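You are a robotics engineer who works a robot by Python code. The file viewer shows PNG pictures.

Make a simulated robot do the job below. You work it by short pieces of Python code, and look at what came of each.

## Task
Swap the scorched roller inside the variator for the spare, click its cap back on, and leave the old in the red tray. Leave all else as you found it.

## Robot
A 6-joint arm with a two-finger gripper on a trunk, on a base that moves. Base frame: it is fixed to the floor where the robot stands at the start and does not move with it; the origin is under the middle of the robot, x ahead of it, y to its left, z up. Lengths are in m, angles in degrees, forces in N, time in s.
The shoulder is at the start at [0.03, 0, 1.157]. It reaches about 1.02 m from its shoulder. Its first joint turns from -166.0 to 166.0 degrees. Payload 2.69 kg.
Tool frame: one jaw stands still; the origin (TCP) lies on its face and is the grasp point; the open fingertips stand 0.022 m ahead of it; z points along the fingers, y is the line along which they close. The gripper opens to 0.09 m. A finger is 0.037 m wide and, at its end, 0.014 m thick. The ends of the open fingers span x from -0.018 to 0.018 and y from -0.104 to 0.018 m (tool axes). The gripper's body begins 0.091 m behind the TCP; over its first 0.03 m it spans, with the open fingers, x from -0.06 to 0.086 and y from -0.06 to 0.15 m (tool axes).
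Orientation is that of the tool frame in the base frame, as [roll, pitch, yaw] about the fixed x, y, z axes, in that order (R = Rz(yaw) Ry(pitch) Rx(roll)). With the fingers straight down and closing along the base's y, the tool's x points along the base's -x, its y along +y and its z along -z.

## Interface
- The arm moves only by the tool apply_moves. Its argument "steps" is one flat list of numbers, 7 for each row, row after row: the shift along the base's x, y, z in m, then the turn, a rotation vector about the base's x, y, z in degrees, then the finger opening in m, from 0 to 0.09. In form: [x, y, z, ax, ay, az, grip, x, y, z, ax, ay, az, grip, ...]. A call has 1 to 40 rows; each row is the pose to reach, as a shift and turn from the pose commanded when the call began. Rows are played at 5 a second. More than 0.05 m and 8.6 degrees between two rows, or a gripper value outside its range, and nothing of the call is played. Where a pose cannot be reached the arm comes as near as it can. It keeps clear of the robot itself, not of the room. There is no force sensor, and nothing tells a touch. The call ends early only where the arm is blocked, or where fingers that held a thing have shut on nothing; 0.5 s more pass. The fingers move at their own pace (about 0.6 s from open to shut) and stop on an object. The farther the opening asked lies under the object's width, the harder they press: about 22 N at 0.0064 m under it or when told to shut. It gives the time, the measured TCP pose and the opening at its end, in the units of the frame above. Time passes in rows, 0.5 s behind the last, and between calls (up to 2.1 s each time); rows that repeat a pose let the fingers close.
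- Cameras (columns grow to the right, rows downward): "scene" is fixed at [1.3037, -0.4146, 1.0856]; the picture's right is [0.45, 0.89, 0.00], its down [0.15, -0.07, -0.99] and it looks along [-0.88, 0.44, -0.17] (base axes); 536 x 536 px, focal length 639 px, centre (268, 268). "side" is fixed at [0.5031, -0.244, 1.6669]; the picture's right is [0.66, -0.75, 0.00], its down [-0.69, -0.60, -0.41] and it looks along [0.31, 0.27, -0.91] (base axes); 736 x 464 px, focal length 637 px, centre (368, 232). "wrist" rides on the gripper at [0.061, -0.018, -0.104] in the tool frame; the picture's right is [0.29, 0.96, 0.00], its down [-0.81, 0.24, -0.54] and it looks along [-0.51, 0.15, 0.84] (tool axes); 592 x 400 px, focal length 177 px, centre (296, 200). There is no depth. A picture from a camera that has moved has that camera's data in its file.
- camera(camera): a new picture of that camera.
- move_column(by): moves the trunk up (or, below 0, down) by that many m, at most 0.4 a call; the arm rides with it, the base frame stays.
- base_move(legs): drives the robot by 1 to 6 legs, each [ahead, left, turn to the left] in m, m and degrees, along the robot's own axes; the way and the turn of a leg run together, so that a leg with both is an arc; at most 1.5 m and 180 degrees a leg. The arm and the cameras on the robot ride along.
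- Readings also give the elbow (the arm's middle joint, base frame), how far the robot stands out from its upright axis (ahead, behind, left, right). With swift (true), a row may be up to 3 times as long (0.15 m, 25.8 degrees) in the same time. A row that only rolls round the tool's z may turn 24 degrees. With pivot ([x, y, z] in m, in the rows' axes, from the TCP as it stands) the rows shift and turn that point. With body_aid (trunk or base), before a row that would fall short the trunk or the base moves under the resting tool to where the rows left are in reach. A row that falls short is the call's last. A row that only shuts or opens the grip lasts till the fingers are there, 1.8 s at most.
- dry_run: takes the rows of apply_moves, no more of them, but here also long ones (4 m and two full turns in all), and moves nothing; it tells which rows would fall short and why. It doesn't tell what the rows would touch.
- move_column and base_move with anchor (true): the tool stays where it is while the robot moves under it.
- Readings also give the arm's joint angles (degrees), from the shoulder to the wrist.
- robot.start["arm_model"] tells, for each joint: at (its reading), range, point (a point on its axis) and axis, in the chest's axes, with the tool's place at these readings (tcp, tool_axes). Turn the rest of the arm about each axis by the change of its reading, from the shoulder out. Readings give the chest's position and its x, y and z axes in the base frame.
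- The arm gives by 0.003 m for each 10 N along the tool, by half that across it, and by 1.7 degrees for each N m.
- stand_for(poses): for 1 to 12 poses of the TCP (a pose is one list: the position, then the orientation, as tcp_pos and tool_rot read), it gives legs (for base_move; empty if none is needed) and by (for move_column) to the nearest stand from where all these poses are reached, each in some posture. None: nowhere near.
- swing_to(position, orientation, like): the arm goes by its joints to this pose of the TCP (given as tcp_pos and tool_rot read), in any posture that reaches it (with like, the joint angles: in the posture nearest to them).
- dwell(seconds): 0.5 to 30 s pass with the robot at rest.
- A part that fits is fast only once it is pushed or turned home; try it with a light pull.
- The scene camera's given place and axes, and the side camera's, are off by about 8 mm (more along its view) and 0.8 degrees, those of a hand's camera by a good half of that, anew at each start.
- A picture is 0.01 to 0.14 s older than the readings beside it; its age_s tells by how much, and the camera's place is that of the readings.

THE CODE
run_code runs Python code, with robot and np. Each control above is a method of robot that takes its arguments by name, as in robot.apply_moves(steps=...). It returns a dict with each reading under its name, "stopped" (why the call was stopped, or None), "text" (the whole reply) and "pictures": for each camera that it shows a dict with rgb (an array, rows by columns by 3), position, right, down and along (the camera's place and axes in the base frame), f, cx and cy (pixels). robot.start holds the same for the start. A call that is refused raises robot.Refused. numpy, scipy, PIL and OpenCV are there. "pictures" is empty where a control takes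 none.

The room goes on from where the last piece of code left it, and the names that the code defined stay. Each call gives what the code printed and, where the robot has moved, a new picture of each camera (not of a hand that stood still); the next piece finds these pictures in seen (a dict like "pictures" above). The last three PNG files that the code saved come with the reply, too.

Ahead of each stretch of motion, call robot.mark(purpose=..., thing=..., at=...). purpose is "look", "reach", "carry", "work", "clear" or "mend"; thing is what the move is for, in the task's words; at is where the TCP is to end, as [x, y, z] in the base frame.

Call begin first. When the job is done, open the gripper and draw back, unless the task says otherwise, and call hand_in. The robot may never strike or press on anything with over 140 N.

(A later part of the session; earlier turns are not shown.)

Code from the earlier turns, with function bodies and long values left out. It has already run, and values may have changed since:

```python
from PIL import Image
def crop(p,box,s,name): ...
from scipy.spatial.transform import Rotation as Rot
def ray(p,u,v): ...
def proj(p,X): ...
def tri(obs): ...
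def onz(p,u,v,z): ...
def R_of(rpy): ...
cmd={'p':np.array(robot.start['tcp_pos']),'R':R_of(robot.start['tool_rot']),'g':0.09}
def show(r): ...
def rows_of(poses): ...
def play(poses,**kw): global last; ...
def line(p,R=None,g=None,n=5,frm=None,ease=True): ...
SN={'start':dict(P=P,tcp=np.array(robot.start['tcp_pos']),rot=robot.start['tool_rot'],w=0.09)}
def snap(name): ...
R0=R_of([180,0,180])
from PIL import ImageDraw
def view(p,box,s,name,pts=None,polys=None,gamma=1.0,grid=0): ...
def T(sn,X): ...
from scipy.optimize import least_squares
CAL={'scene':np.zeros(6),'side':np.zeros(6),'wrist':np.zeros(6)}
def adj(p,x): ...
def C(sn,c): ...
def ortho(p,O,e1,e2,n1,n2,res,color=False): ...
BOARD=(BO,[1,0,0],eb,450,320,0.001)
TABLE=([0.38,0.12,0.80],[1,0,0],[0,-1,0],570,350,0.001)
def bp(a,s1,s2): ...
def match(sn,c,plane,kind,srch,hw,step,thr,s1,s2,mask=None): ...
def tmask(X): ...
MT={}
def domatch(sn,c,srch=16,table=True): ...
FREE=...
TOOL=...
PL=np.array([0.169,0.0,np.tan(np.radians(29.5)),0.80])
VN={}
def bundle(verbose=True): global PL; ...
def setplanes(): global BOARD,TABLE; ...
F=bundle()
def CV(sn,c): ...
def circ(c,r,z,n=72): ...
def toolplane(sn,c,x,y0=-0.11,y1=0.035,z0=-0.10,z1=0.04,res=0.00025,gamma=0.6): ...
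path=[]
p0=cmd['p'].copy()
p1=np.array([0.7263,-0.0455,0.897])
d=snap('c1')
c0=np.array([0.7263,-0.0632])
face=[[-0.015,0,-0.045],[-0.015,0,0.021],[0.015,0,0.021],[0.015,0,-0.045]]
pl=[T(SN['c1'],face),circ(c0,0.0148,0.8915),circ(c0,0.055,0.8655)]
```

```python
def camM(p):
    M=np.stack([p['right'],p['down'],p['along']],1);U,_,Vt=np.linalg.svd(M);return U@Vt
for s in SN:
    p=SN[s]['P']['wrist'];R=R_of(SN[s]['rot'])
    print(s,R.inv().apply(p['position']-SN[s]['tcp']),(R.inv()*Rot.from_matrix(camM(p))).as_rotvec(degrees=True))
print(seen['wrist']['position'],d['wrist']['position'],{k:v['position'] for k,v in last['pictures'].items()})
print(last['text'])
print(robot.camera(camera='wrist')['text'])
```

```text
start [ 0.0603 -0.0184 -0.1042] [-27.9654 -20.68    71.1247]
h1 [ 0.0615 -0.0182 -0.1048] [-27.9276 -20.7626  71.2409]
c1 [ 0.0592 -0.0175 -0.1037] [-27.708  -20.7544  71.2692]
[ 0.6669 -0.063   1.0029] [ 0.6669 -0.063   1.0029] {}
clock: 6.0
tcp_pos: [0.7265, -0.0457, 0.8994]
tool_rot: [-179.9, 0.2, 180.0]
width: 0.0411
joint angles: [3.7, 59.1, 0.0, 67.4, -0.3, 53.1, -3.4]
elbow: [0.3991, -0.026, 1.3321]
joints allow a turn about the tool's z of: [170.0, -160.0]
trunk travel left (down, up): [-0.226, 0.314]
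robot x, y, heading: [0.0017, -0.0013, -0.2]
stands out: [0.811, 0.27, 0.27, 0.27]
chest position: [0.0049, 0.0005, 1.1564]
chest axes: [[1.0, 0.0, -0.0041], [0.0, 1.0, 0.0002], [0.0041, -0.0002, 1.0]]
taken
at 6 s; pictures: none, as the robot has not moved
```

```python
MOUNT_R=Rot.from_rotvec([-27.87,-20.73,71.21],degrees=True); MOUNT_P=np.array([0.0606,-0.018,-0.1042])
def campose(s):
    p=SN[s]['P']['wrist'];R=Rot.from_matrix(camM(p))*MOUNT_R.inv();return p['position']-R.apply(MOUNT_P),R
def basepose(s):
    if 'bp' not in SN[s]:
        p,R=campose(s);R2=R_of(SN[s]['rot'])
        SN[s]['bp']=((p+SN[s]['tcp'])/2,Rot.from_rotvec(0.5*(R*R2.inv()).as_rotvec())*R2)
    return SN[s]['bp']
for s in SN: p,R=campose(s);print(s,p,R.as_euler('xyz',degrees=True),SN[s]['tcp'],SN[s]['rot'],SN[s].get('cmd'))
VN={}
def pose(s,vn=None):
    p,R=basepose(s);v=VN.get(s,np.zeros(6)) if vn is None else vn
    return p+v[:3],Rot.from_rotvec(v[3:])*R
def mkcam(s,c,cal,vn=None):
    p=SN[s]['P'][c]
    if c=='wrist':
        t,R=pose(s,vn);p=dict(p);p['position']=t+R.apply(MOUNT_P);p['right'],p['down'],p['along']=(R*MOUNT_R).as_matrix().T
    return adj(p,cal[c])
def C(s,c): return mkcam(s,c,CAL)
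def TT(s,X): t,R=pose(s);return t+R.apply(np.array(X,float))
def toT(s,X): t,R=pose(s);return R.inv().apply(np.array(X,float)-t)
def bundle(verbose=1):
    global PL
    views=sorted({k[0] for k in MT if k[1]=='wrist'}|{o[0] for v in FREE.values() for o in v if o[1]=='wrist'}|{o[0] for v in TOOL.values() for o in v[2]})
    fk,tk=list(FREE),list(TOOL)
    x0=np.r_[CAL['scene'],CAL['side'],CAL['wrist'],PL,np.ravel([VN.get(s,np.zeros(6)) for s in views]),np.ravel([tri([(C(s,c),uv) for s,c,uv in FREE[k]])[0] for k in fk]),np.ravel([TOOL[k][0] for k in tk])]
    o1=22;o2=o1+6*len(views);o3=o2+3*len(fk)
    def res(x,det=False):
        cal={'scene':x[:6],'side':x[6:12],'wrist':x[12:18]}; pl=x[18:22]; cache={}
        vn=lambda s:x[o1+6*views.index(s):][:6]
        def cam(s,c):
            key=(s if c=='wrist' else '',c)
            if key not in cache: cache[key]=mkcam(s,c,cal,vn(s) if c=='wrist' else None)
            return cache[key]
        out={}
        out['prior']=np.r_[x[:6]/[.006,.006,.01,.01,.01,.01],x[6:12]/[.006,.006,.01,.01,.01,.01],x[12:18]/[.004,.004,.005,.006,.006,.006],x[o1:o2]/np.tile([.0006]*3+[.002]*3,len(views))]
        pr=cam('start','side')
        for (s,c,k),m in MT.items():
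            if not len(m): continue
            dd=pr['along']+np.outer((m[:,0]-pr['cx'])/pr['f'],pr['right'])+np.outer((m[:,1]-pr['cy'])/pr['f'],pr['down'])
            if k=='b': n=np.array([-pl[1],1,-pl[2]]); p0=np.array([0.66,pl[0],0.9255])
            else: n=np.array([0,0,1.]); p0=np.array([0,0,pl[3]])
            X=pr['position']+dd*(((p0-pr['position'])@n)/(dd@n))[:,None]
            e=(proj(cam(s,c),X)-m[:,2:]).ravel()/(0.4 if k=='b' else 0.55)
            out[(s,c,k)]=np.sign(e)*np.sqrt(np.log1p(e*e)) if not det else e
        for i,k in enumerate(fk):
            out[k]=np.ravel([proj(cam(s,c),x[o2+3*i:][:3])-uv for s,c,uv in FREE[k]])/0.7
        for i,k in enumerate(tk):
            Xt=x[o3+3*i:][:3];e=[]
            for s,c,uv in TOOL[k][2]:
                t,R=pose(s,vn(s)); e.append((proj(cam(s,c),t+R.apply(Xt))-uv)/(1.2 if c=='wrist' else 0.6))
            out[k]=np.r_[(Xt-TOOL[k][0])/TOOL[k][1],np.ravel(e)]
        a,b,c_,d_=[x[o3+3*i:][:3] for i in range(4)]
        out['sym']=np.r_[a[0]+b[0],a[2]-b[2],c_[0]+d_[0],c_[2]-d_[2]]/0.0004
        return out if det else np.concatenate(list(out.values()))
    sol=least_squares(res,x0,x_scale=0.001,method='trf',max_nfev=25,ftol=1e-5)
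    x=sol.x
    CAL.update(scene=x[:6],side=x[6:12],wrist=x[12:18]); PL=x[18:22]
    for i,s in enumerate(views): VN[s]=x[o1+6*i:][:6]
    sd=np.sqrt(np.diag(np.linalg.inv(sol.jac.T@sol.jac)))
    if verbose:
        print(CAL,'plane',PL,sd[18:22],'wrist sd',sd[12:18])
        if verbose>1:
            for k,v in res(x,True).items(): print(k,len(v),'med',round(float(np.median(abs(v))),2),'max',round(float(abs(v).max()),1))
        for i,k in enumerate(fk): print(k,x[o2+3*i:][:3],sd[o2+3*i:][:3])
        for i,k in enumerate(tk): print(k,x[o3+3*i:][:3])
        for s in views: t,R=pose(s);print(s,t,R.as_euler('xyz',degrees=True).round(2),'cmd',SN[s].get('cmd'))
    setplanes()
    return {k:x[o2+3*i:][:3] for i,k in enumerate(fk)}
domatch('c1','wrist',srch=5)
TOOL['pb'][2].append(('c1','scene',(346.5,351.5)))
TOOL['pa'][2][2]=('h1','wrist',(296.5,169))
FREE['cap']=[('start','scene',(325,335.5)),('start','side',(372.1,274.7)),('h1','wrist',(266.8,157.8)),('c1','wrist',(268.7,186.8))]
F=bundle(2)
```

```text
start [ 0.4992 -0.308   0.9139] [ 179.9245   -0.0717 -179.9998] [ 0.4989 -0.3078  0.9139] [180.0, -0.1, 179.9] None
h1 [ 0.7233 -0.035   0.9664] [-179.9341   -0.0485  179.8655] [ 0.724  -0.0348  0.9658] [-179.9, -0.1, 179.9] [ 0.724 -0.034  0.965]
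c1 [ 0.7277 -0.0455  0.8988] [-179.7816    0.1199  179.927 ] [ 0.7265 -0.0457  0.8994] [-179.9, 0.2, 180.0] [ 0.7263 -0.0455  0.897 ]
c1 wrist [74, 13]
{'scene': array([-0.0047,  0.0035,  0.007 , -0.0004, -0.003 , -0.0021]), 'side': array([ 0.0018, -0.0002,  0.0074, -0.0035,  0.004 ,  0.0031]), 'wrist': array([ 0.0036, -0.0024, -0.0093, -0.0042, -0.001 ,  0.0004])} plane [ 0.1595 -0.0036  0.5789  0.8   ] [0.0011 0.0022 0.003  0.0012] wrist sd [0.0005 0.0007 0.001  0.0019 0.0019 0.002 ]
prior 36 med 0.32 max 1.9
('start', 'scene', 'b') 498 med 0.23 max 5.8
('start', 'wrist', 'b') 174 med 0.33 max 1.5
('start', 'wrist', 't') 298 med 0.12 max 2.6
('h1', 'wrist', 'b') 254 med 0.27 max 3.8
('h1', 'wrist', 't') 88 med 0.33 max 4.1
('c1', 'wrist', 'b') 148 med 0.33 max 2.8
('c1', 'wrist', 't') 26 med 0.78 max 4.6
cap 8 med 0.52 max 1.5
pa 9 med 0.27 max 0.6
pb 7 med 0.18 max 0.4
pc 7 med 0.24 max 0.4
pd 7 med 0.31 max 0.7
sym 4 med 0.18 max 0.3
cap [ 0.7255 -0.0631  0.8939] [0.0008 0.0007 0.0013]
pa [ 0.0151 -0.0001  0.0209]
pb [-0.0151  0.0001  0.0209]
pc [ 0.0152  0.     -0.0452]
pd [-0.0152 -0.     -0.0451]
c1 [ 0.7269 -0.0455  0.8993] [-179.76    0.14  179.89] cmd [ 0.7263 -0.0455  0.897 ]
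h1 [ 0.7238 -0.0348  0.9663] [-179.96   -0.03  179.9 ] cmd [ 0.724 -0.034  0.965]
start [ 0.4991 -0.308   0.9136] [ 179.92   -0.08 -180.  ] cmd None
at 6 s; pictures: none, as the robot has not moved
```

```python
p1=np.array([0.7258,-0.0482,0.8952])
r=play([(p1,R0,0.036),(p1,R0,0.036),(p1,R0,0.02)])
d=snap('c2')
print(basepose('c2')[0],basepose('c2')[1].as_euler('xyz',degrees=True))
pl=[TT('c2',face),circ(c0,0.0148,0.8915),circ(c0,0.055,0.8655)]
view(C('c2','scene'),(260,280,400,400),8,'a.png',polys=pl,gamma=0.6,grid=10)
view(C('c2','wrist'),(170,90,360,270),5,'b.png',polys=pl,grid=10)
```

```text
stopped None | tcp [0.7265, -0.0472, 0.8976] rot [-180.0, 0.1, 179.9] w 0.0288 | cmd [ 0.7258 -0.0482  0.8952] [180.   0. 180.] | q [3.9, 59.2, 0.0, 67.4, 0.0, 53.1, -3.8] t 6.9
[ 0.7263 -0.0471  0.8975] [-179.9914    0.0882  179.9061]
at 7 s; pictures: scene, wrist, side, a.png, b.png
```

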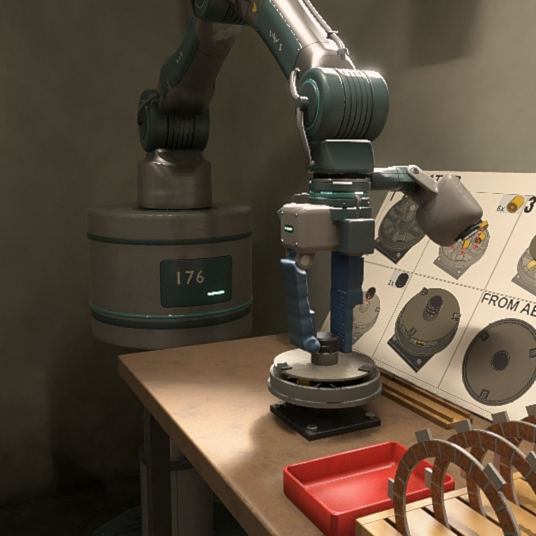

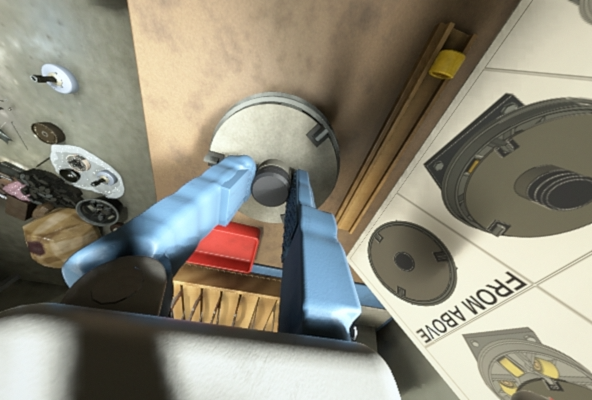

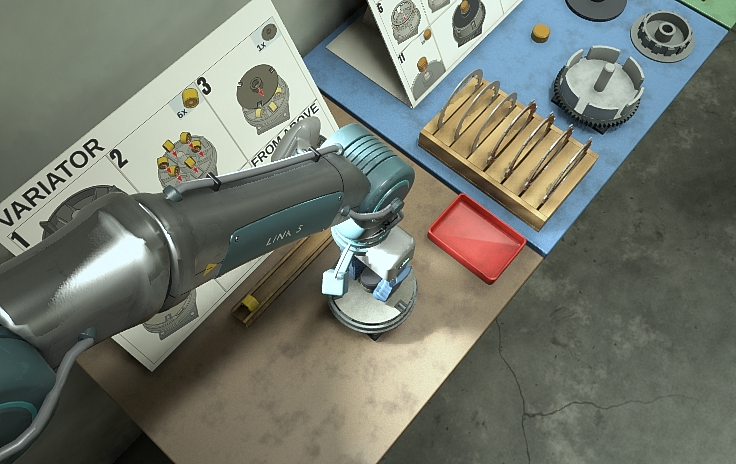

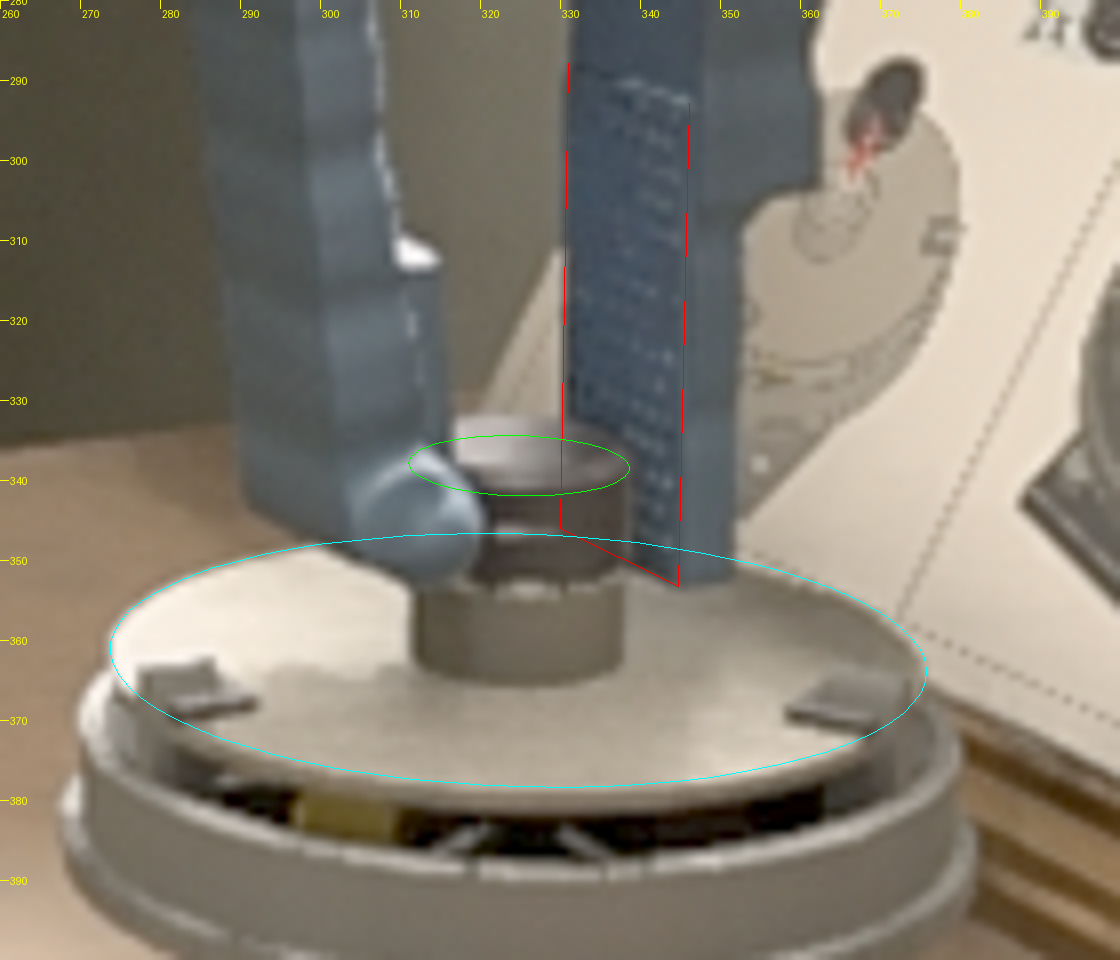

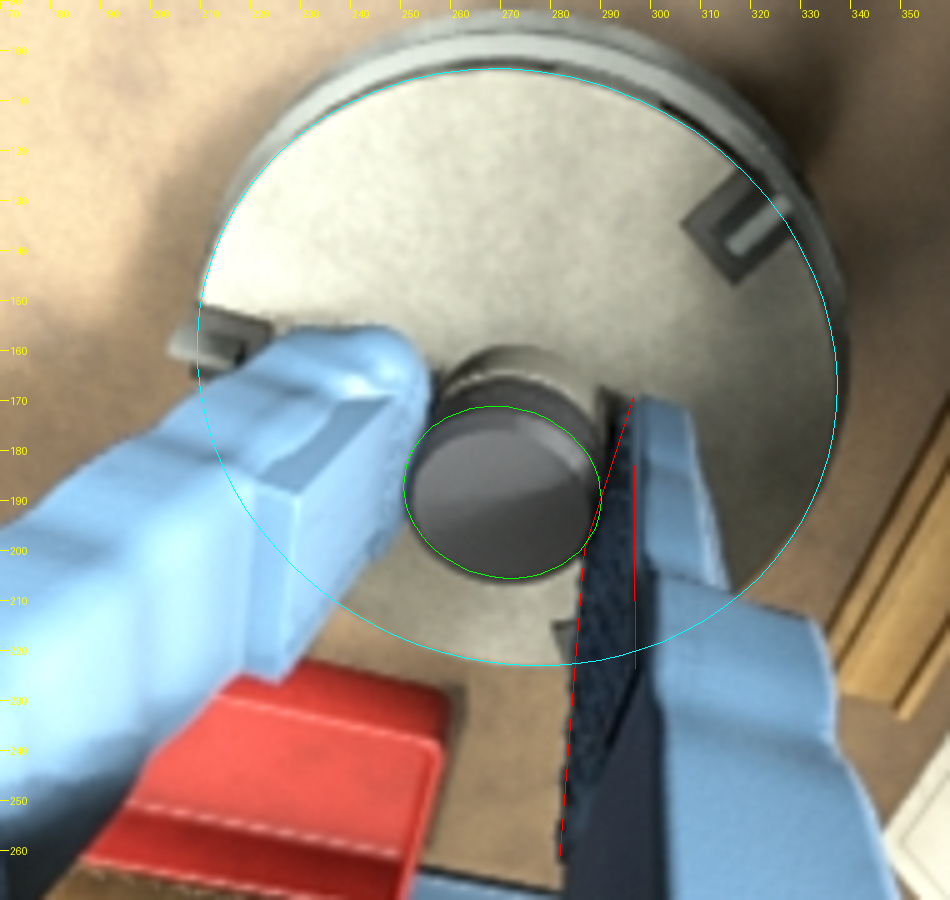

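```python
CAPGRIP=cmd['p'].copy()
robot.mark(purpose='work',thing='variator cap',at=[0.726,-0.048,0.935])
r=play(line(CAPGRIP+[0,0,0.04],n=8))
d=snap('c3')
print(basepose('c3')[0],basepose('c3')[1].as_euler('xyz',degrees=True))
view(C('c3','scene'),(260,270,400,400),8,'a.png',gamma=0.6,grid=10)
view(C('c3','wrist'),(170,90,360,270),5,'b.png',grid=10)
```

```text
stopped None | tcp [0.7255, -0.0483, 0.936] rot [-179.8, 0.0, 179.9] w 0.0288 | cmd [ 0.7258 -0.0482  0.9352] [180.   0. 180.] | q [3.9, 55.8, 0.0, 67.8, -0.2, 56.2, -3.7] t 8.8
[ 0.7254 -0.0478  0.9362] [-179.8093   -0.0001  179.9462]
at 9 s; pictures: scene, wrist, side, a.png, b.png
```

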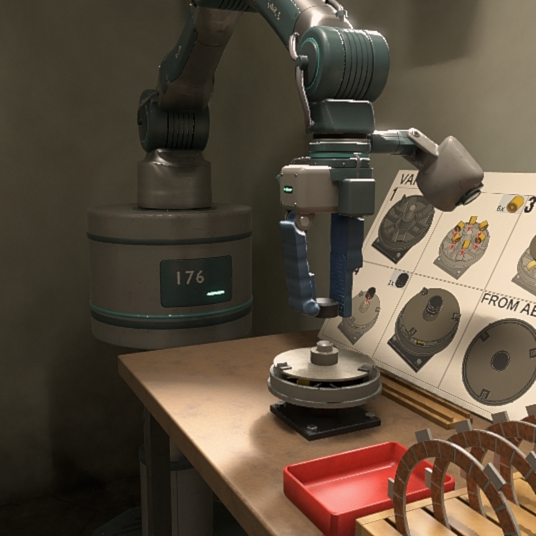

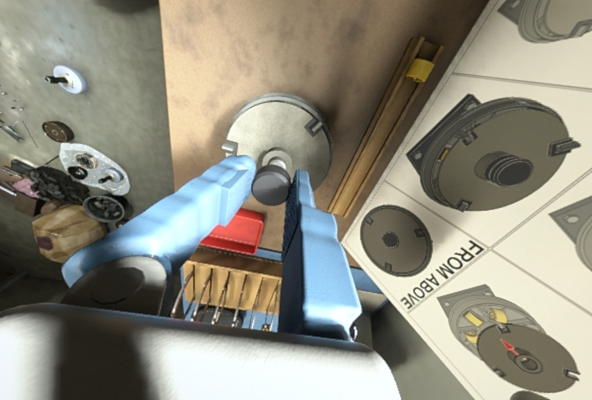

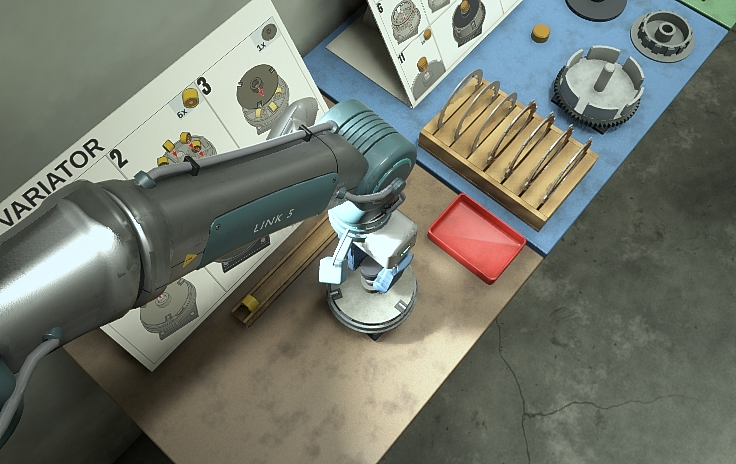

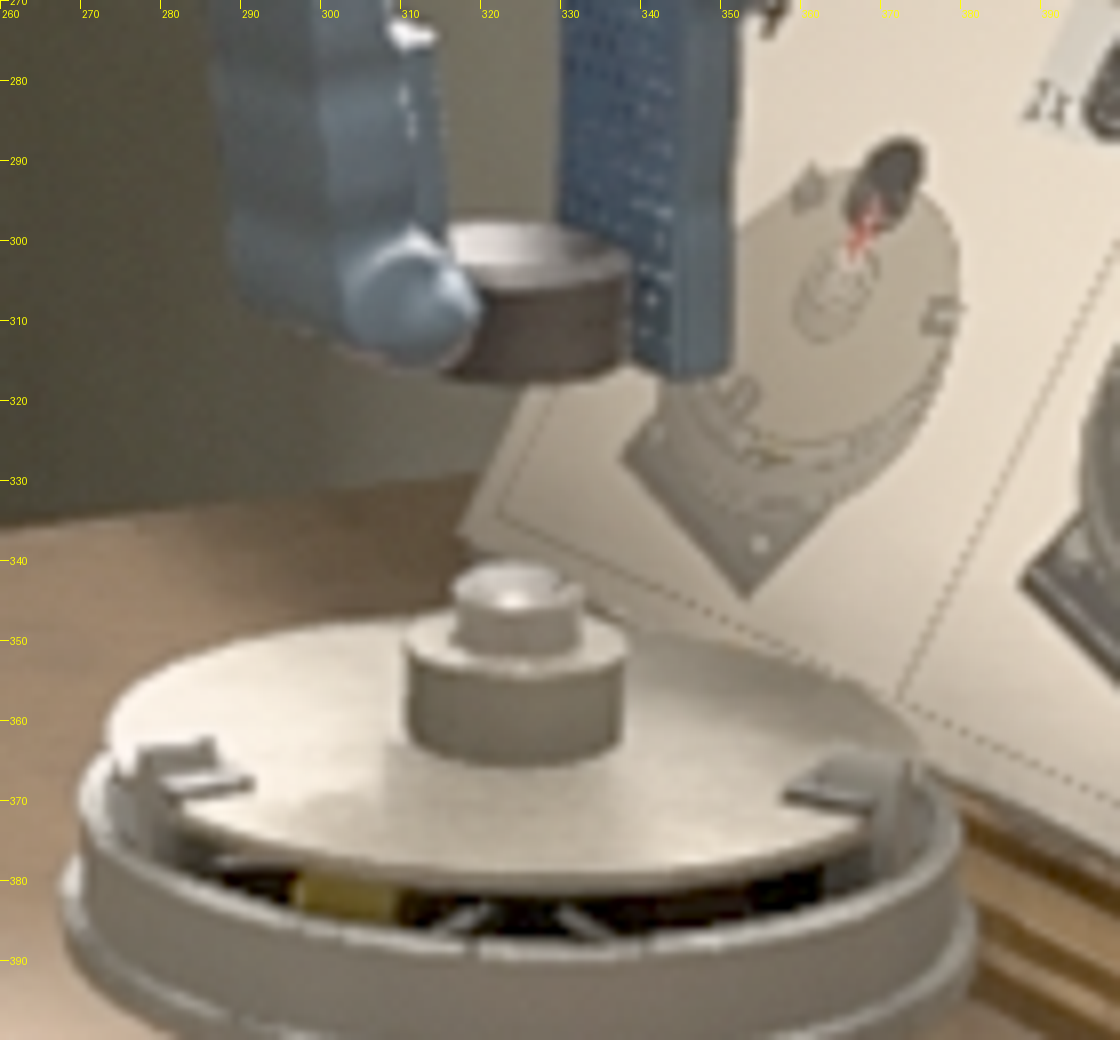

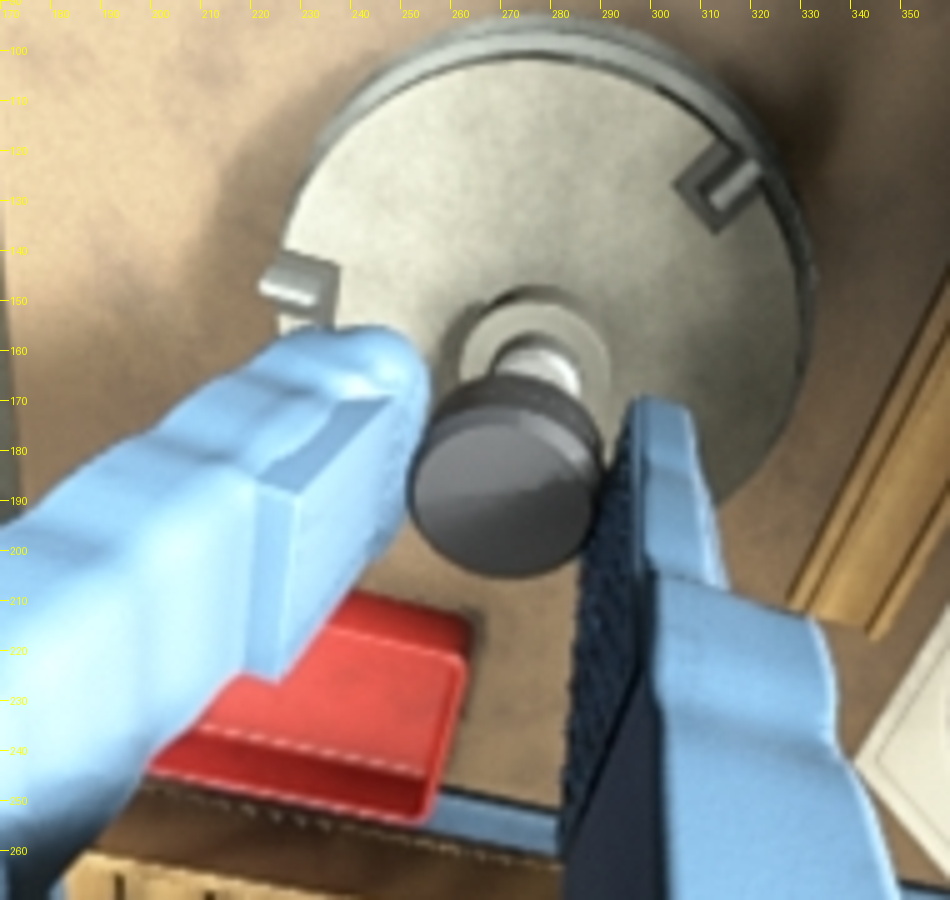

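```python
def ss(t,a=0,b=1):
    t=np.clip((t-a)/(b-a),0,1);return t*t*(3-2*t)
def arc(p1,R1=None,g1=None,n=12,top=None,up=(0,0.4),hz=(0.2,0.8),dn=(0.6,1),gt=None,rt=None,frm=None):
    p0,Ra,g0=frm if frm is not None else (cmd['p'],cmd['R'],cmd['g'])
    p0=np.array(p0,float);p1=np.array(p1,float);R1=Ra if R1 is None else R1;g1=g0 if g1 is None else g1
    top=max(p0[2],p1[2]) if top is None else top
    rv=(R1*Ra.inv()).as_rotvec();out=[]
    for i in range(1,n+1):
        t=i/n;h=ss(t,*hz)
        z=p0[2]+(top-p0[2])*ss(t,*up)+(p1[2]-top)*ss(t,*dn)
        out.append((np.r_[p0[:2]+(p1-p0)[:2]*h,z],Rot.from_rotvec(rv*ss(t,*(rt or hz)))*Ra,g0+(g1-g0)*ss(t,*(gt or hz))))
    return out
def bpp(s): t,R=pose(s);print(s,t,R.as_euler('xyz',degrees=True).round(2))
CAPSET=np.array([0.645,-0.150,0.8210])
path=arc(CAPSET,n=12,hz=(0,0.6),dn=(0.28,1))
for p,_,_ in path: print(p,round(np.hypot(*(p[:2]+[0.015,0.009]-c0)),3),round(p[2]-0.022,3))
robot.mark(purpose='carry',thing='variator cap',at=list(CAPSET))
r=play(path)
d=snap('c4');bpp('c4')
domatch('c4','wrist',srch=5);domatch('c3','wrist',srch=5);domatch('c2','wrist',srch=5)
view(C('c4','scene'),(160,340,280,440),8,'a.png',polys=[TT('c4',face)],gamma=0.7,grid=10)
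view(C('c4','wrist'),(170,90,360,270),5,'b.png',grid=10)
```

```text
[ 0.7216 -0.0535  0.9352] 0.021 0.913
[ 0.7106 -0.0674  0.9352] 0.005 0.913
[ 0.6954 -0.0865  0.9352] 0.021 0.913
[ 0.6787 -0.1075  0.9334] 0.048 0.911
[ 0.663  -0.1273  0.9244] 0.073 0.902
[ 0.651  -0.1425  0.9097] 0.093 0.888
[ 0.6452 -0.1498  0.8915] 0.102 0.869
[ 0.645  -0.15    0.8718] 0.102 0.85
[ 0.645  -0.15    0.8527] 0.102 0.831
[ 0.645  -0.15    0.8365] 0.102 0.815
[ 0.645  -0.15    0.8252] 0.102 0.803
[ 0.645 -0.15   0.821] 0.102 0.799
stopped None | tcp [0.645, -0.1494, 0.8235] rot [-179.9, 0.0, 179.9] w 0.0288 | cmd [ 0.645 -0.15   0.821] [180.   0. 180.] | q [13.7, 58.5, 0.0, 83.7, -0.2, 37.5, -13.5] t 11.7
c4 [ 0.6445 -0.1495  0.8231] [-179.88    0.04  179.88]
c4 wrist [17, 36]
c3 wrist [104, 29]
c2 wrist [72, 14]
at 12 s; pictures: scene, wrist, side, a.png, b.png
```

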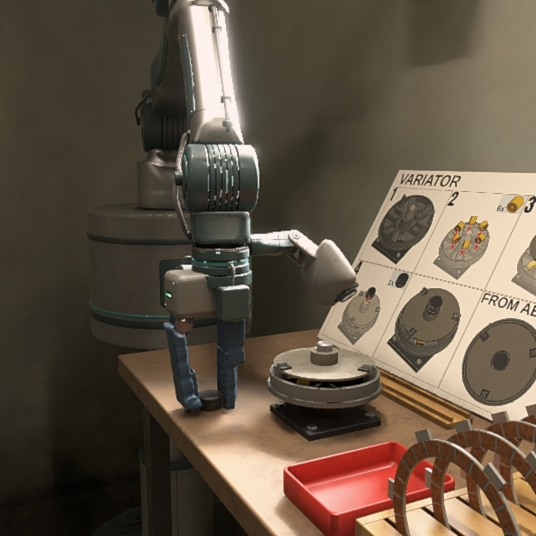

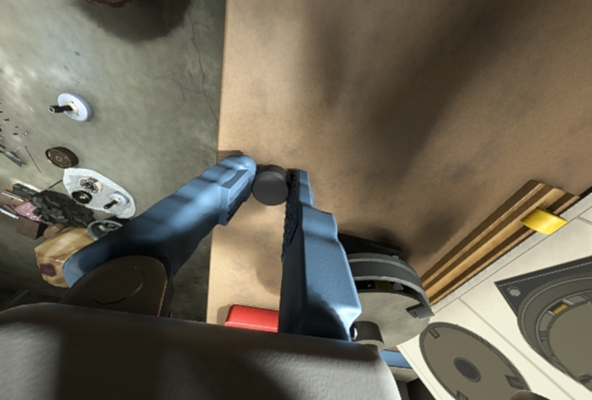

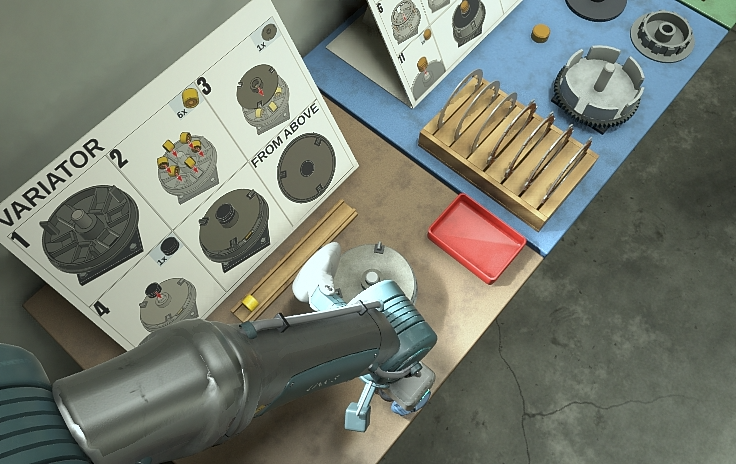

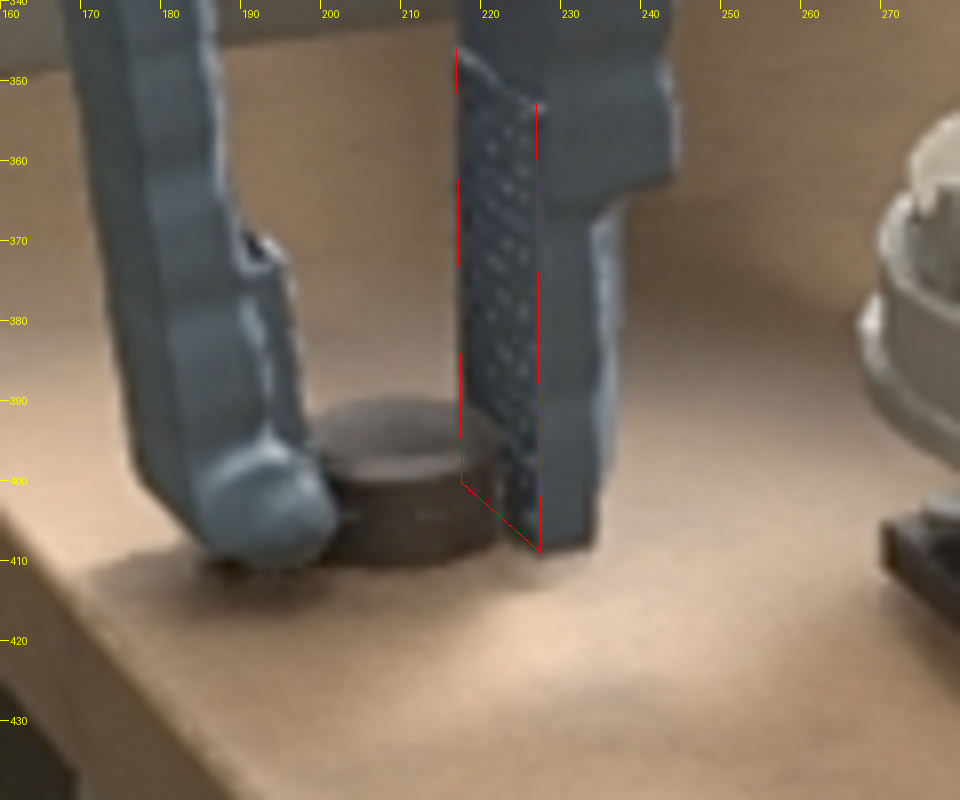

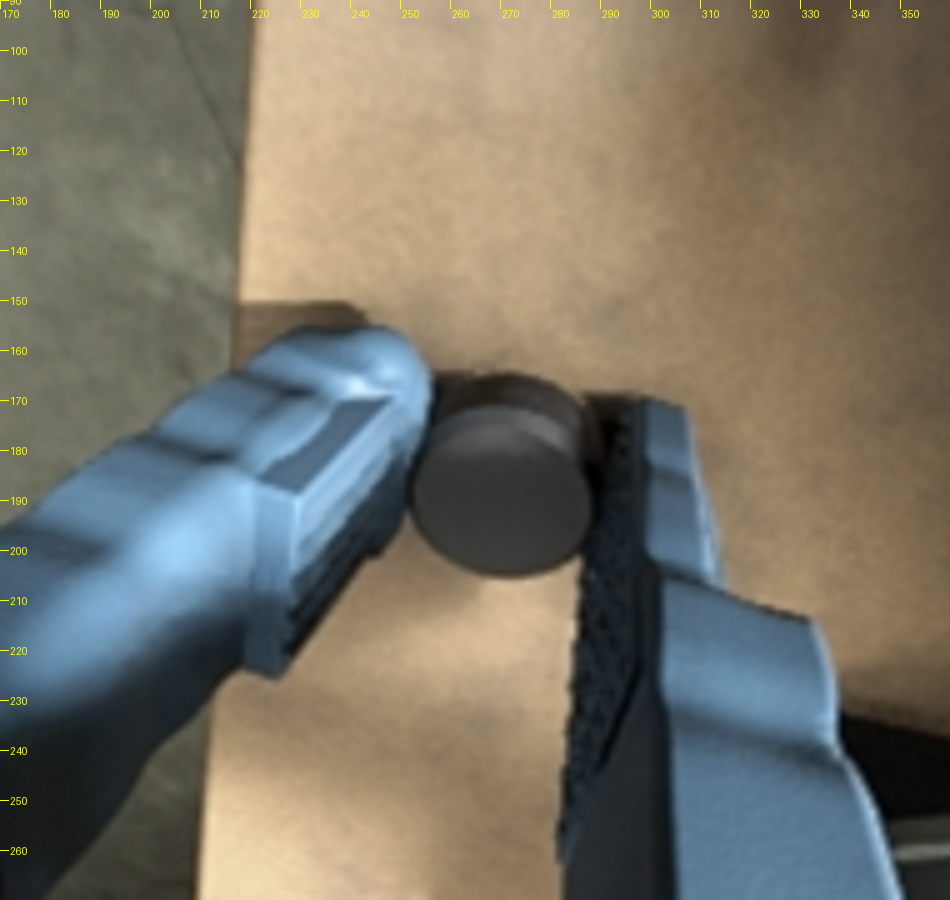

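```python
TOOL['pb'][2]+= [('c4','scene',(227.5,409)),('c3','scene',(344.3,317.3)),('c2','scene',(344.8,352.8))]
TOOL['pc'][2]+= [('c4','scene',(217,346.3))]
TOOL['pd'][2]+= [('c4','scene',(227,353))]
F=bundle(2)
Image.fromarray(np.hstack([toolplane('c4','scene',-0.016,y0=-0.07,z0=-0.05,res=0.00015),toolplane('c3','scene',-0.016,y0=-0.07,z0=-0.05,res=0.00015)])).save('c.png')
```

```text
Traceback (most recent call last):
  File "code17", line 2, in <module>
    TOOL['pb'][2]+= [('c4','scene',(227.5,409)),('c3','scene',(344.3,317.3)),('c2','scene',(344.8,352.8))]
    ~~~~~~~~~~^^^
TypeError: 'tuple' object does not support item assignment
at 12 s; pictures: none, as the robot has not moved
```

```python
print(TOOL['pb'][2])
TOOL['pc'][2].append(('c4','scene',(217,346.3)))
TOOL['pd'][2].append(('c4','scene',(227,353)))
F=bundle(2)
Image.fromarray(np.hstack([toolplane('c4','scene',-0.016,y0=-0.07,z0=-0.05,res=0.00015),toolplane('c3','scene',-0.016,y0=-0.07,z0=-0.05,res=0.00015)])).save('c.png')
```

```text
[('h1', 'scene', (354.8, 288.7)), ('c1', 'scene', (346.5, 351.5)), ('c4', 'scene', (227.5, 409)), ('c3', 'scene', (344.3, 317.3)), ('c2', 'scene', (344.8, 352.8))]
{'scene': array([-0.0046,  0.0039,  0.007 ,  0.    , -0.0032, -0.0029]), 'side': array([ 0.0023, -0.0001,  0.008 , -0.0032,  0.0036,  0.0029]), 'wrist': array([ 0.0036, -0.0023, -0.0092, -0.0044, -0.0012,  0.0003])} plane [ 0.1592 -0.0031  0.5778  0.8001] [0.001  0.0021 0.0025 0.0011] wrist sd [0.0005 0.0007 0.001  0.0016 0.0016 0.0018]
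prior 54 med 0.3 max 1.8
('start', 'scene', 'b') 498 med 0.22 max 5.8
('start', 'wrist', 'b') 174 med 0.35 max 1.5
('start', 'wrist', 't') 298 med 0.12 max 2.6
('h1', 'wrist', 'b') 254 med 0.28 max 3.8
('h1', 'wrist', 't') 88 med 0.32 max 4.1
('c1', 'wrist', 'b') 148 med 0.33 max 2.8
('c1', 'wrist', 't') 26 med 0.78 max 4.6
('c4', 'wrist', 'b') 34 med 0.5 max 1.7
('c4', 'wrist', 't') 72 med 0.56 max 4.7
('c3', 'wrist', 'b') 208 med 0.31 max 5.6
('c3', 'wrist', 't') 58 med 0.44 max 7.3
('c2', 'wrist', 'b') 144 med 0.27 max 3.3
('c2', 'wrist', 't') 28 med 0.69 max 4.9
cap 8 med 0.48 max 1.4
pa 9 med 0.27 max 0.6
pb 13 med 0.14 max 0.5
pc 9 med 0.23 max 0.4
pd 9 med 0.31 max 0.6
sym 4 med 0.16 max 0.3
cap [ 0.7258 -0.0631  0.8938] [0.0007 0.0006 0.0012]
pa [ 0.015  -0.0001  0.0209]
pb [-0.015   0.0001  0.0208]
pc [ 0.0151  0.     -0.0452]
pd [-0.0151 -0.     -0.0451]
c1 [ 0.7271 -0.0455  0.8993] [-179.77    0.14  179.9 ] cmd [ 0.7263 -0.0455  0.897 ]
c2 [ 0.7264 -0.0472  0.8977] [-179.93    0.06  179.89] cmd [ 0.7258 -0.0482  0.8952]
c3 [ 0.7252 -0.0479  0.9368] [-179.83    0.    179.93] cmd [ 0.7258 -0.0482  0.9352]
c4 [ 0.644  -0.1494  0.8224] [-179.87    0.08  179.88] cmd [ 0.645 -0.15   0.821]
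h1 [ 0.7239 -0.0348  0.9662] [-179.99   -0.03  179.91] cmd [ 0.724 -0.034  0.965]
start [ 0.4994 -0.3079  0.9136] [ 179.92   -0.08 -179.99] cmd None
at 12 s; pictures: c.png
```

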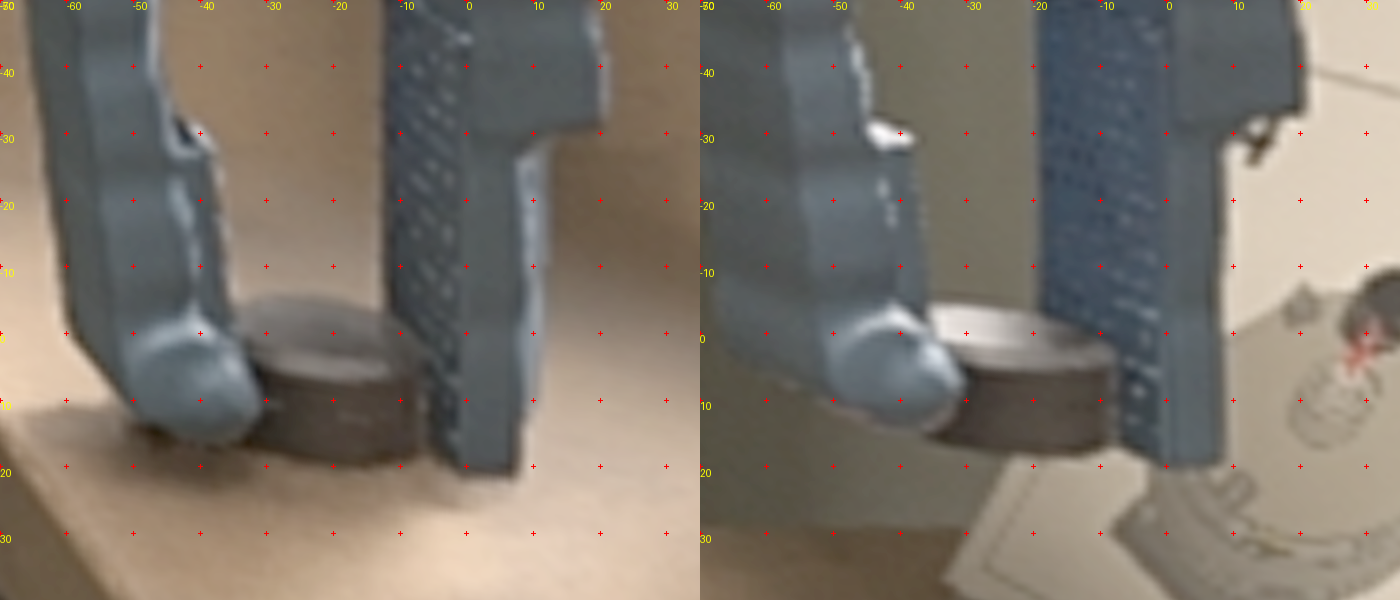

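```python
pl=[circ(c0,0.0148,0.8785),circ(c0,0.0148,0.866),circ(c0,0.055,0.866),circ(c0,0.0088,0.886)]
view(C('c3','scene'),(290,330,360,390),14,'c.png',polys=pl,gamma=0.8,grid=10)
p1=CAPSET+[0,0,-0.001]; CAPSET=p1.copy()
robot.mark(purpose='clear',thing='variator cap',at=list(p1+[0,0.003,0.03]))
path=[(p1,R0,0.02),(p1,R0,0.043)]
path+=[(p1+[0,0.0025,0.002],R0,0.043),(p1+[0,0.003,0.012],R0,0.043),(p1+[0,0.003,0.03],R0,0.043)]
r=play(path)
d=snap('c5')
robot.mark(purpose='reach',thing='variator ramp plate (hub)',at=[0.726,-0.048,0.888])
path=arc([0.7256,-0.0460,0.8875],n=12,top=0.925,up=(-0.0,0.42),hz=(0.15,0.72),dn=(0.62,1))
for p,_,_ in path: print(p,round(np.hypot(*(p[:2]+[0.015,0.009]-c0)),3),round(p[2]-0.022,3))
r=play(path)
d=snap('p1');bpp('p1')
view(C('p1','scene'),(180,300,400,430),6,'a.png',polys=[TT('p1',face)],gamma=0.7,grid=10)
view(C('p1','wrist'),(170,90,360,270),5,'b.png',polys=pl,grid=10)
```

```text
stopped None | tcp [0.6453, -0.1482, 0.8505] rot [-179.9, -0.1, 179.9] w 0.0429 | cmd [ 0.645 -0.147  0.85 ] [180.   0. 180.] | q [13.5, 55.6, 0.0, 84.4, -0.1, 39.7, -13.3] t 13.4
[ 0.645  -0.147   0.8577] 0.1 0.836
[ 0.6452 -0.1467  0.8761] 0.1 0.854
[ 0.6516 -0.1388  0.8981] 0.089 0.876
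[ 0.6647 -0.1224  0.9167] 0.069 0.895
[ 0.6814 -0.1014  0.925 ] 0.042 0.903
[ 0.6988 -0.0795  0.925 ] 0.014 0.903
[ 0.7139 -0.0606  0.925 ] 0.012 0.903
[ 0.7236 -0.0485  0.9234] 0.027 0.901
[ 0.7256 -0.046   0.9148] 0.03 0.893
[ 0.7256 -0.046   0.9028] 0.03 0.881
[ 0.7256 -0.046   0.8921] 0.03 0.87
[ 0.7256 -0.046   0.8875] 0.03 0.865
stopped None | tcp [0.7247, -0.0464, 0.8884] rot [-179.9, -0.1, 179.9] w 0.0429 | cmd [ 0.7256 -0.046   0.8875] [180.   0. 180.] | q [3.7, 59.8, 0.0, 67.7, -0.1, 52.2, -3.6] t 16.2
p1 [ 0.7243 -0.0466  0.888 ] [-179.92   -0.07  179.94]
at 16 s; pictures: scene, wrist, side, c.png, a.png, b.png
```

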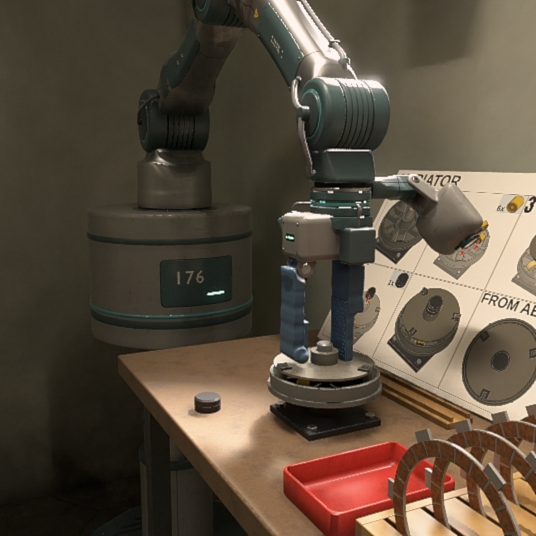

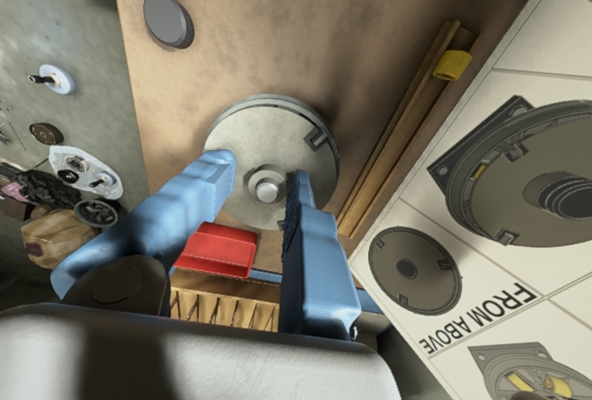

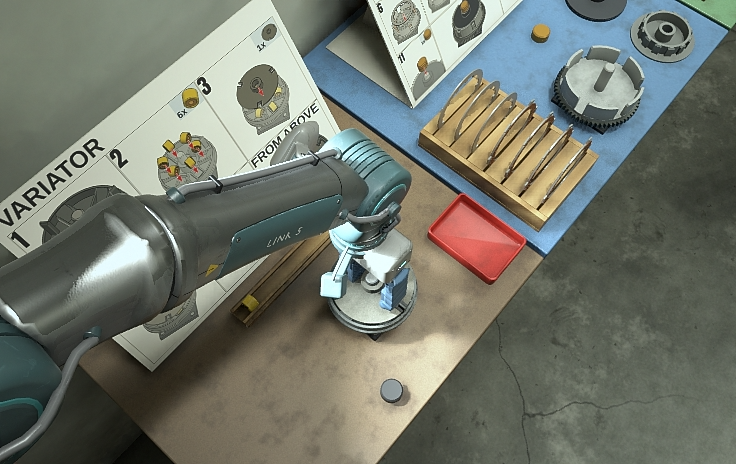

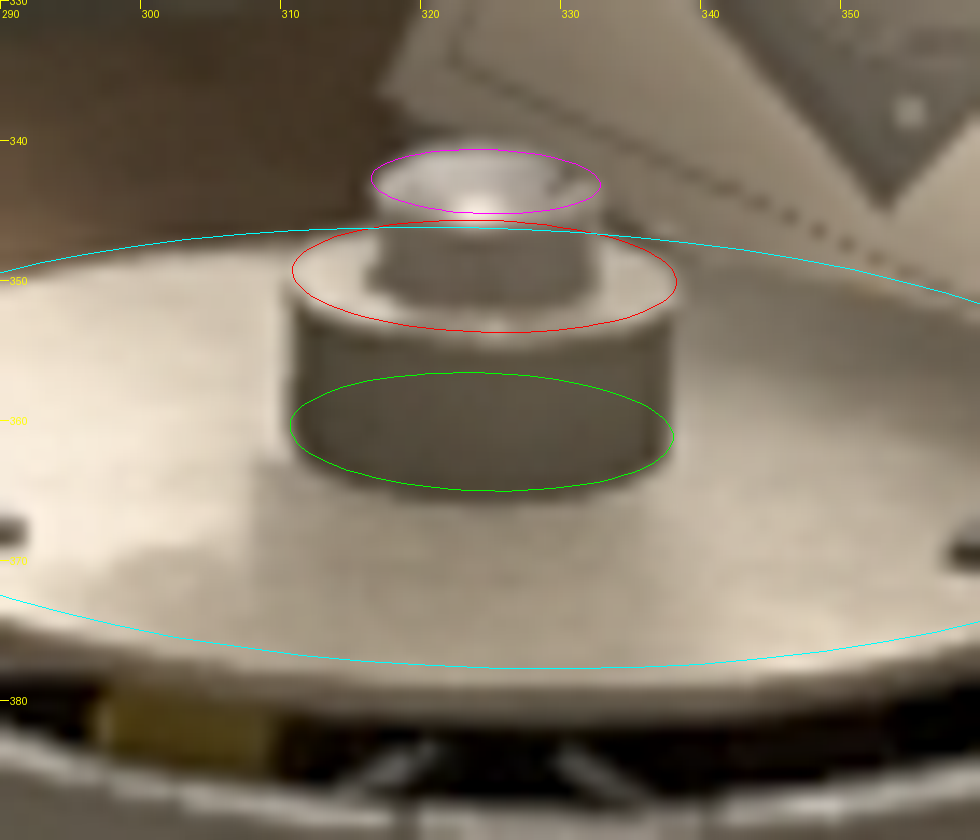

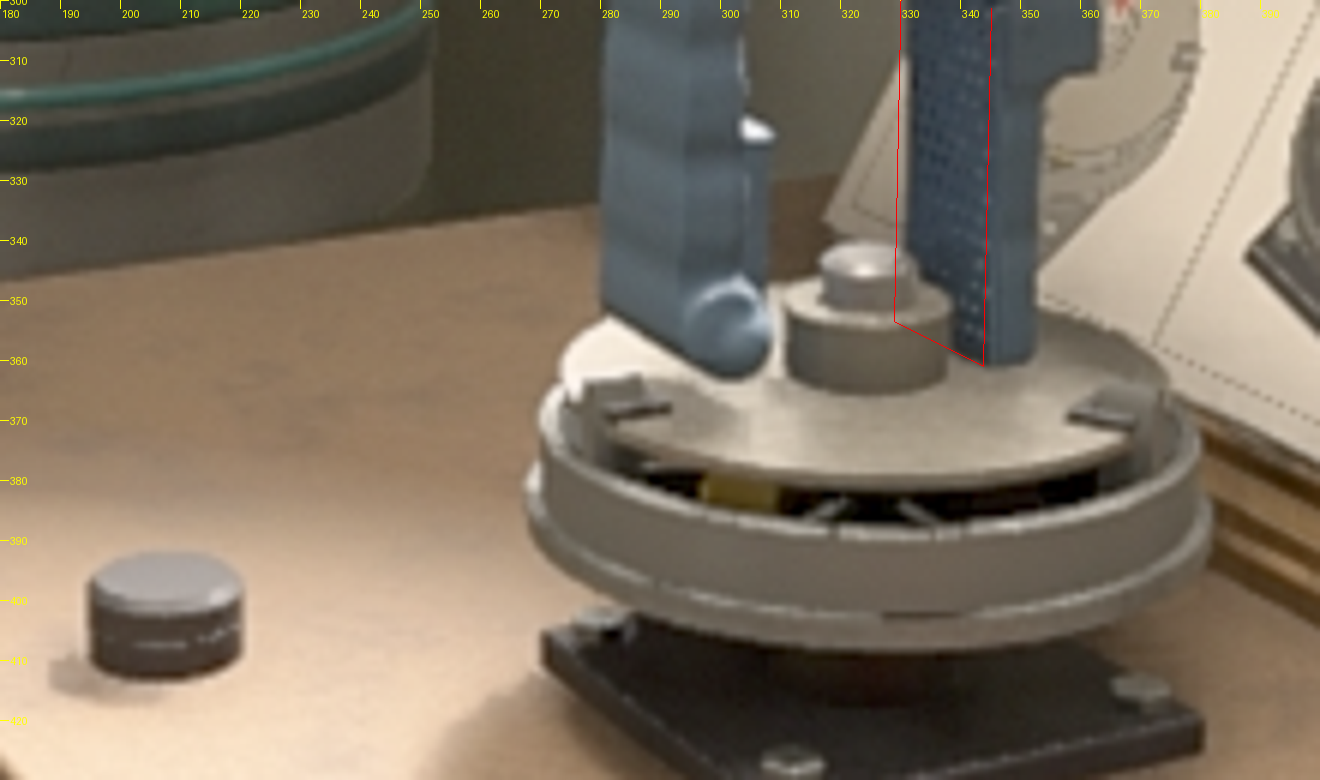

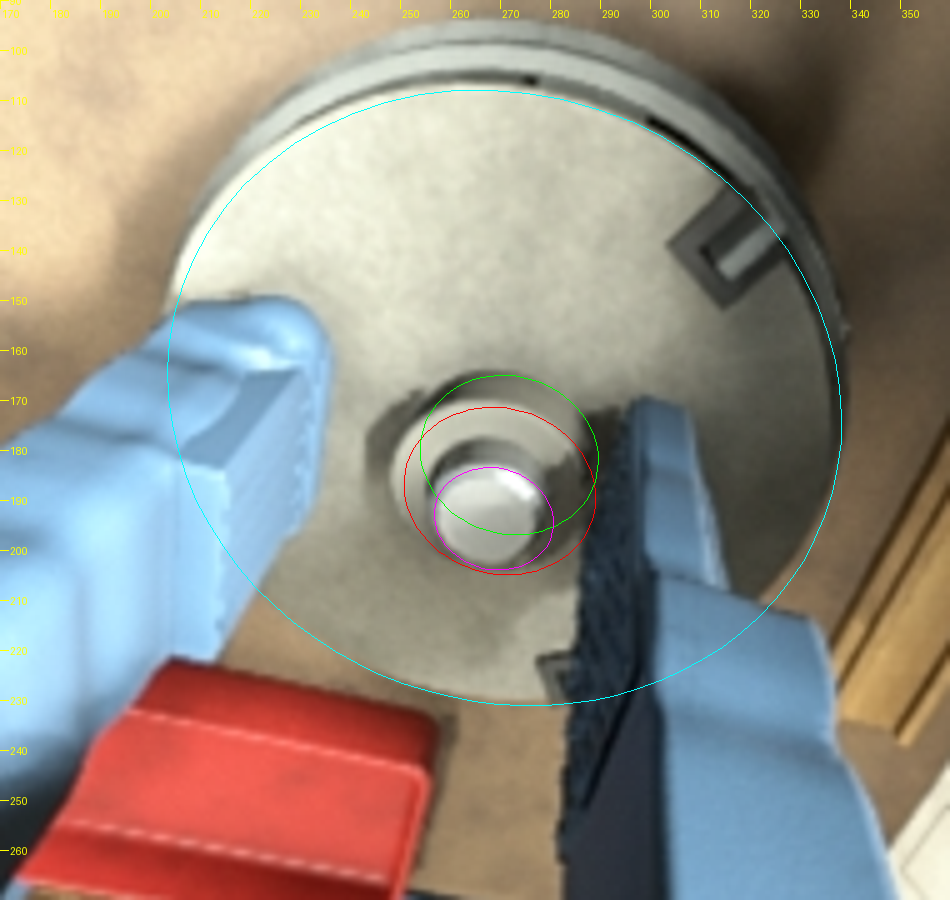

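```python
def refine(s,srch=5,extra=None,quiet=False):
    MT[(s,'wrist','b')]=match(s,'wrist',BOARD,'b',srch,14,12,0.8,1.3,6)
    MT[(s,'wrist','t')]=match(s,'wrist',TABLE,'t',srch,18,12,0.7,1.8,7,tmask)
    pr=C('start','side');XS=[];UV=[];Wt=[]
    for k in 'bt':
        m=MT[(s,'wrist',k)]
        if not len(m): continue
        dd=pr['along']+np.outer((m[:,0]-pr['cx'])/pr['f'],pr['right'])+np.outer((m[:,1]-pr['cy'])/pr['f'],pr['down'])
        if k=='b': n=np.array([-PL[1],1,-PL[2]]); p0=np.array([0.66,PL[0],0.9255])
        else: n=np.array([0,0,1.]); p0=np.array([0,0,PL[3]])
        XS.append(pr['position']+dd*(((p0-pr['position'])@n)/(dd@n))[:,None]);UV.append(m[:,2:]);Wt.append(np.full((len(m),1),0.4 if k=='b' else 0.55))
    if not XS: print('no matches');return
    XS,UV,Wt=np.vstack(XS),np.vstack(UV),np.vstack(Wt)
    def res(v):
        e=((proj(mkcam(s,'wrist',CAL,v),XS)-UV)/Wt).ravel()
        return np.r_[v/([.0007]*3+[.002]*3),np.sign(e)*np.sqrt(np.log1p(e*e))]
    sol=least_squares(res,VN.get(s,np.zeros(6)),x_scale=0.001);VN[s]=sol.x
    t,R=pose(s)
    if not quiet: print(s,'refined',t,R.as_euler('xyz',degrees=True).round(2),'n',len(XS),'med',np.median(abs(sol.fun)).round(2),'minus cmd',t-SN[s]['cmd'])
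refine('p1')
p1=np.array([0.7256,-0.0478,0.8853])
r=play([(p1,R0,0.036),(p1,R0,0.036),(p1,R0,0.02)])
d=snap('p2');bpp('p2');refine('p2')
view(C('p2','scene'),(260,300,400,400),8,'a.png',polys=[TT('p2',face)],gamma=0.7,grid=10)
view(C('p2','wrist'),(170,90,360,270),5,'b.png',polys=pl,grid=10)
```

```text
p1 refined [ 0.7251 -0.0454  0.8879] [-179.95   -0.05  179.95] n 106 med 0.27 minus cmd [-0.0005  0.0006  0.0004]
stopped None | tcp [0.7257, -0.0481, 0.888] rot [180.0, 0.0, 179.9] w 0.0291 | cmd [ 0.7256 -0.0478  0.8853] [180.   0. 180.] | q [3.9, 60.1, 0.0, 67.2, 0.0, 52.5, -3.8] t 17.2
p2 [ 0.7257 -0.0477  0.8873] [179.97  -0.03 179.92]
p2 refined [ 0.7255 -0.0474  0.887 ] [-179.98   -0.08  179.89] n 101 med 0.31 minus cmd [-0.0001  0.0004  0.0017]
at 17 s; pictures: scene, wrist, side, a.png, b.png
```

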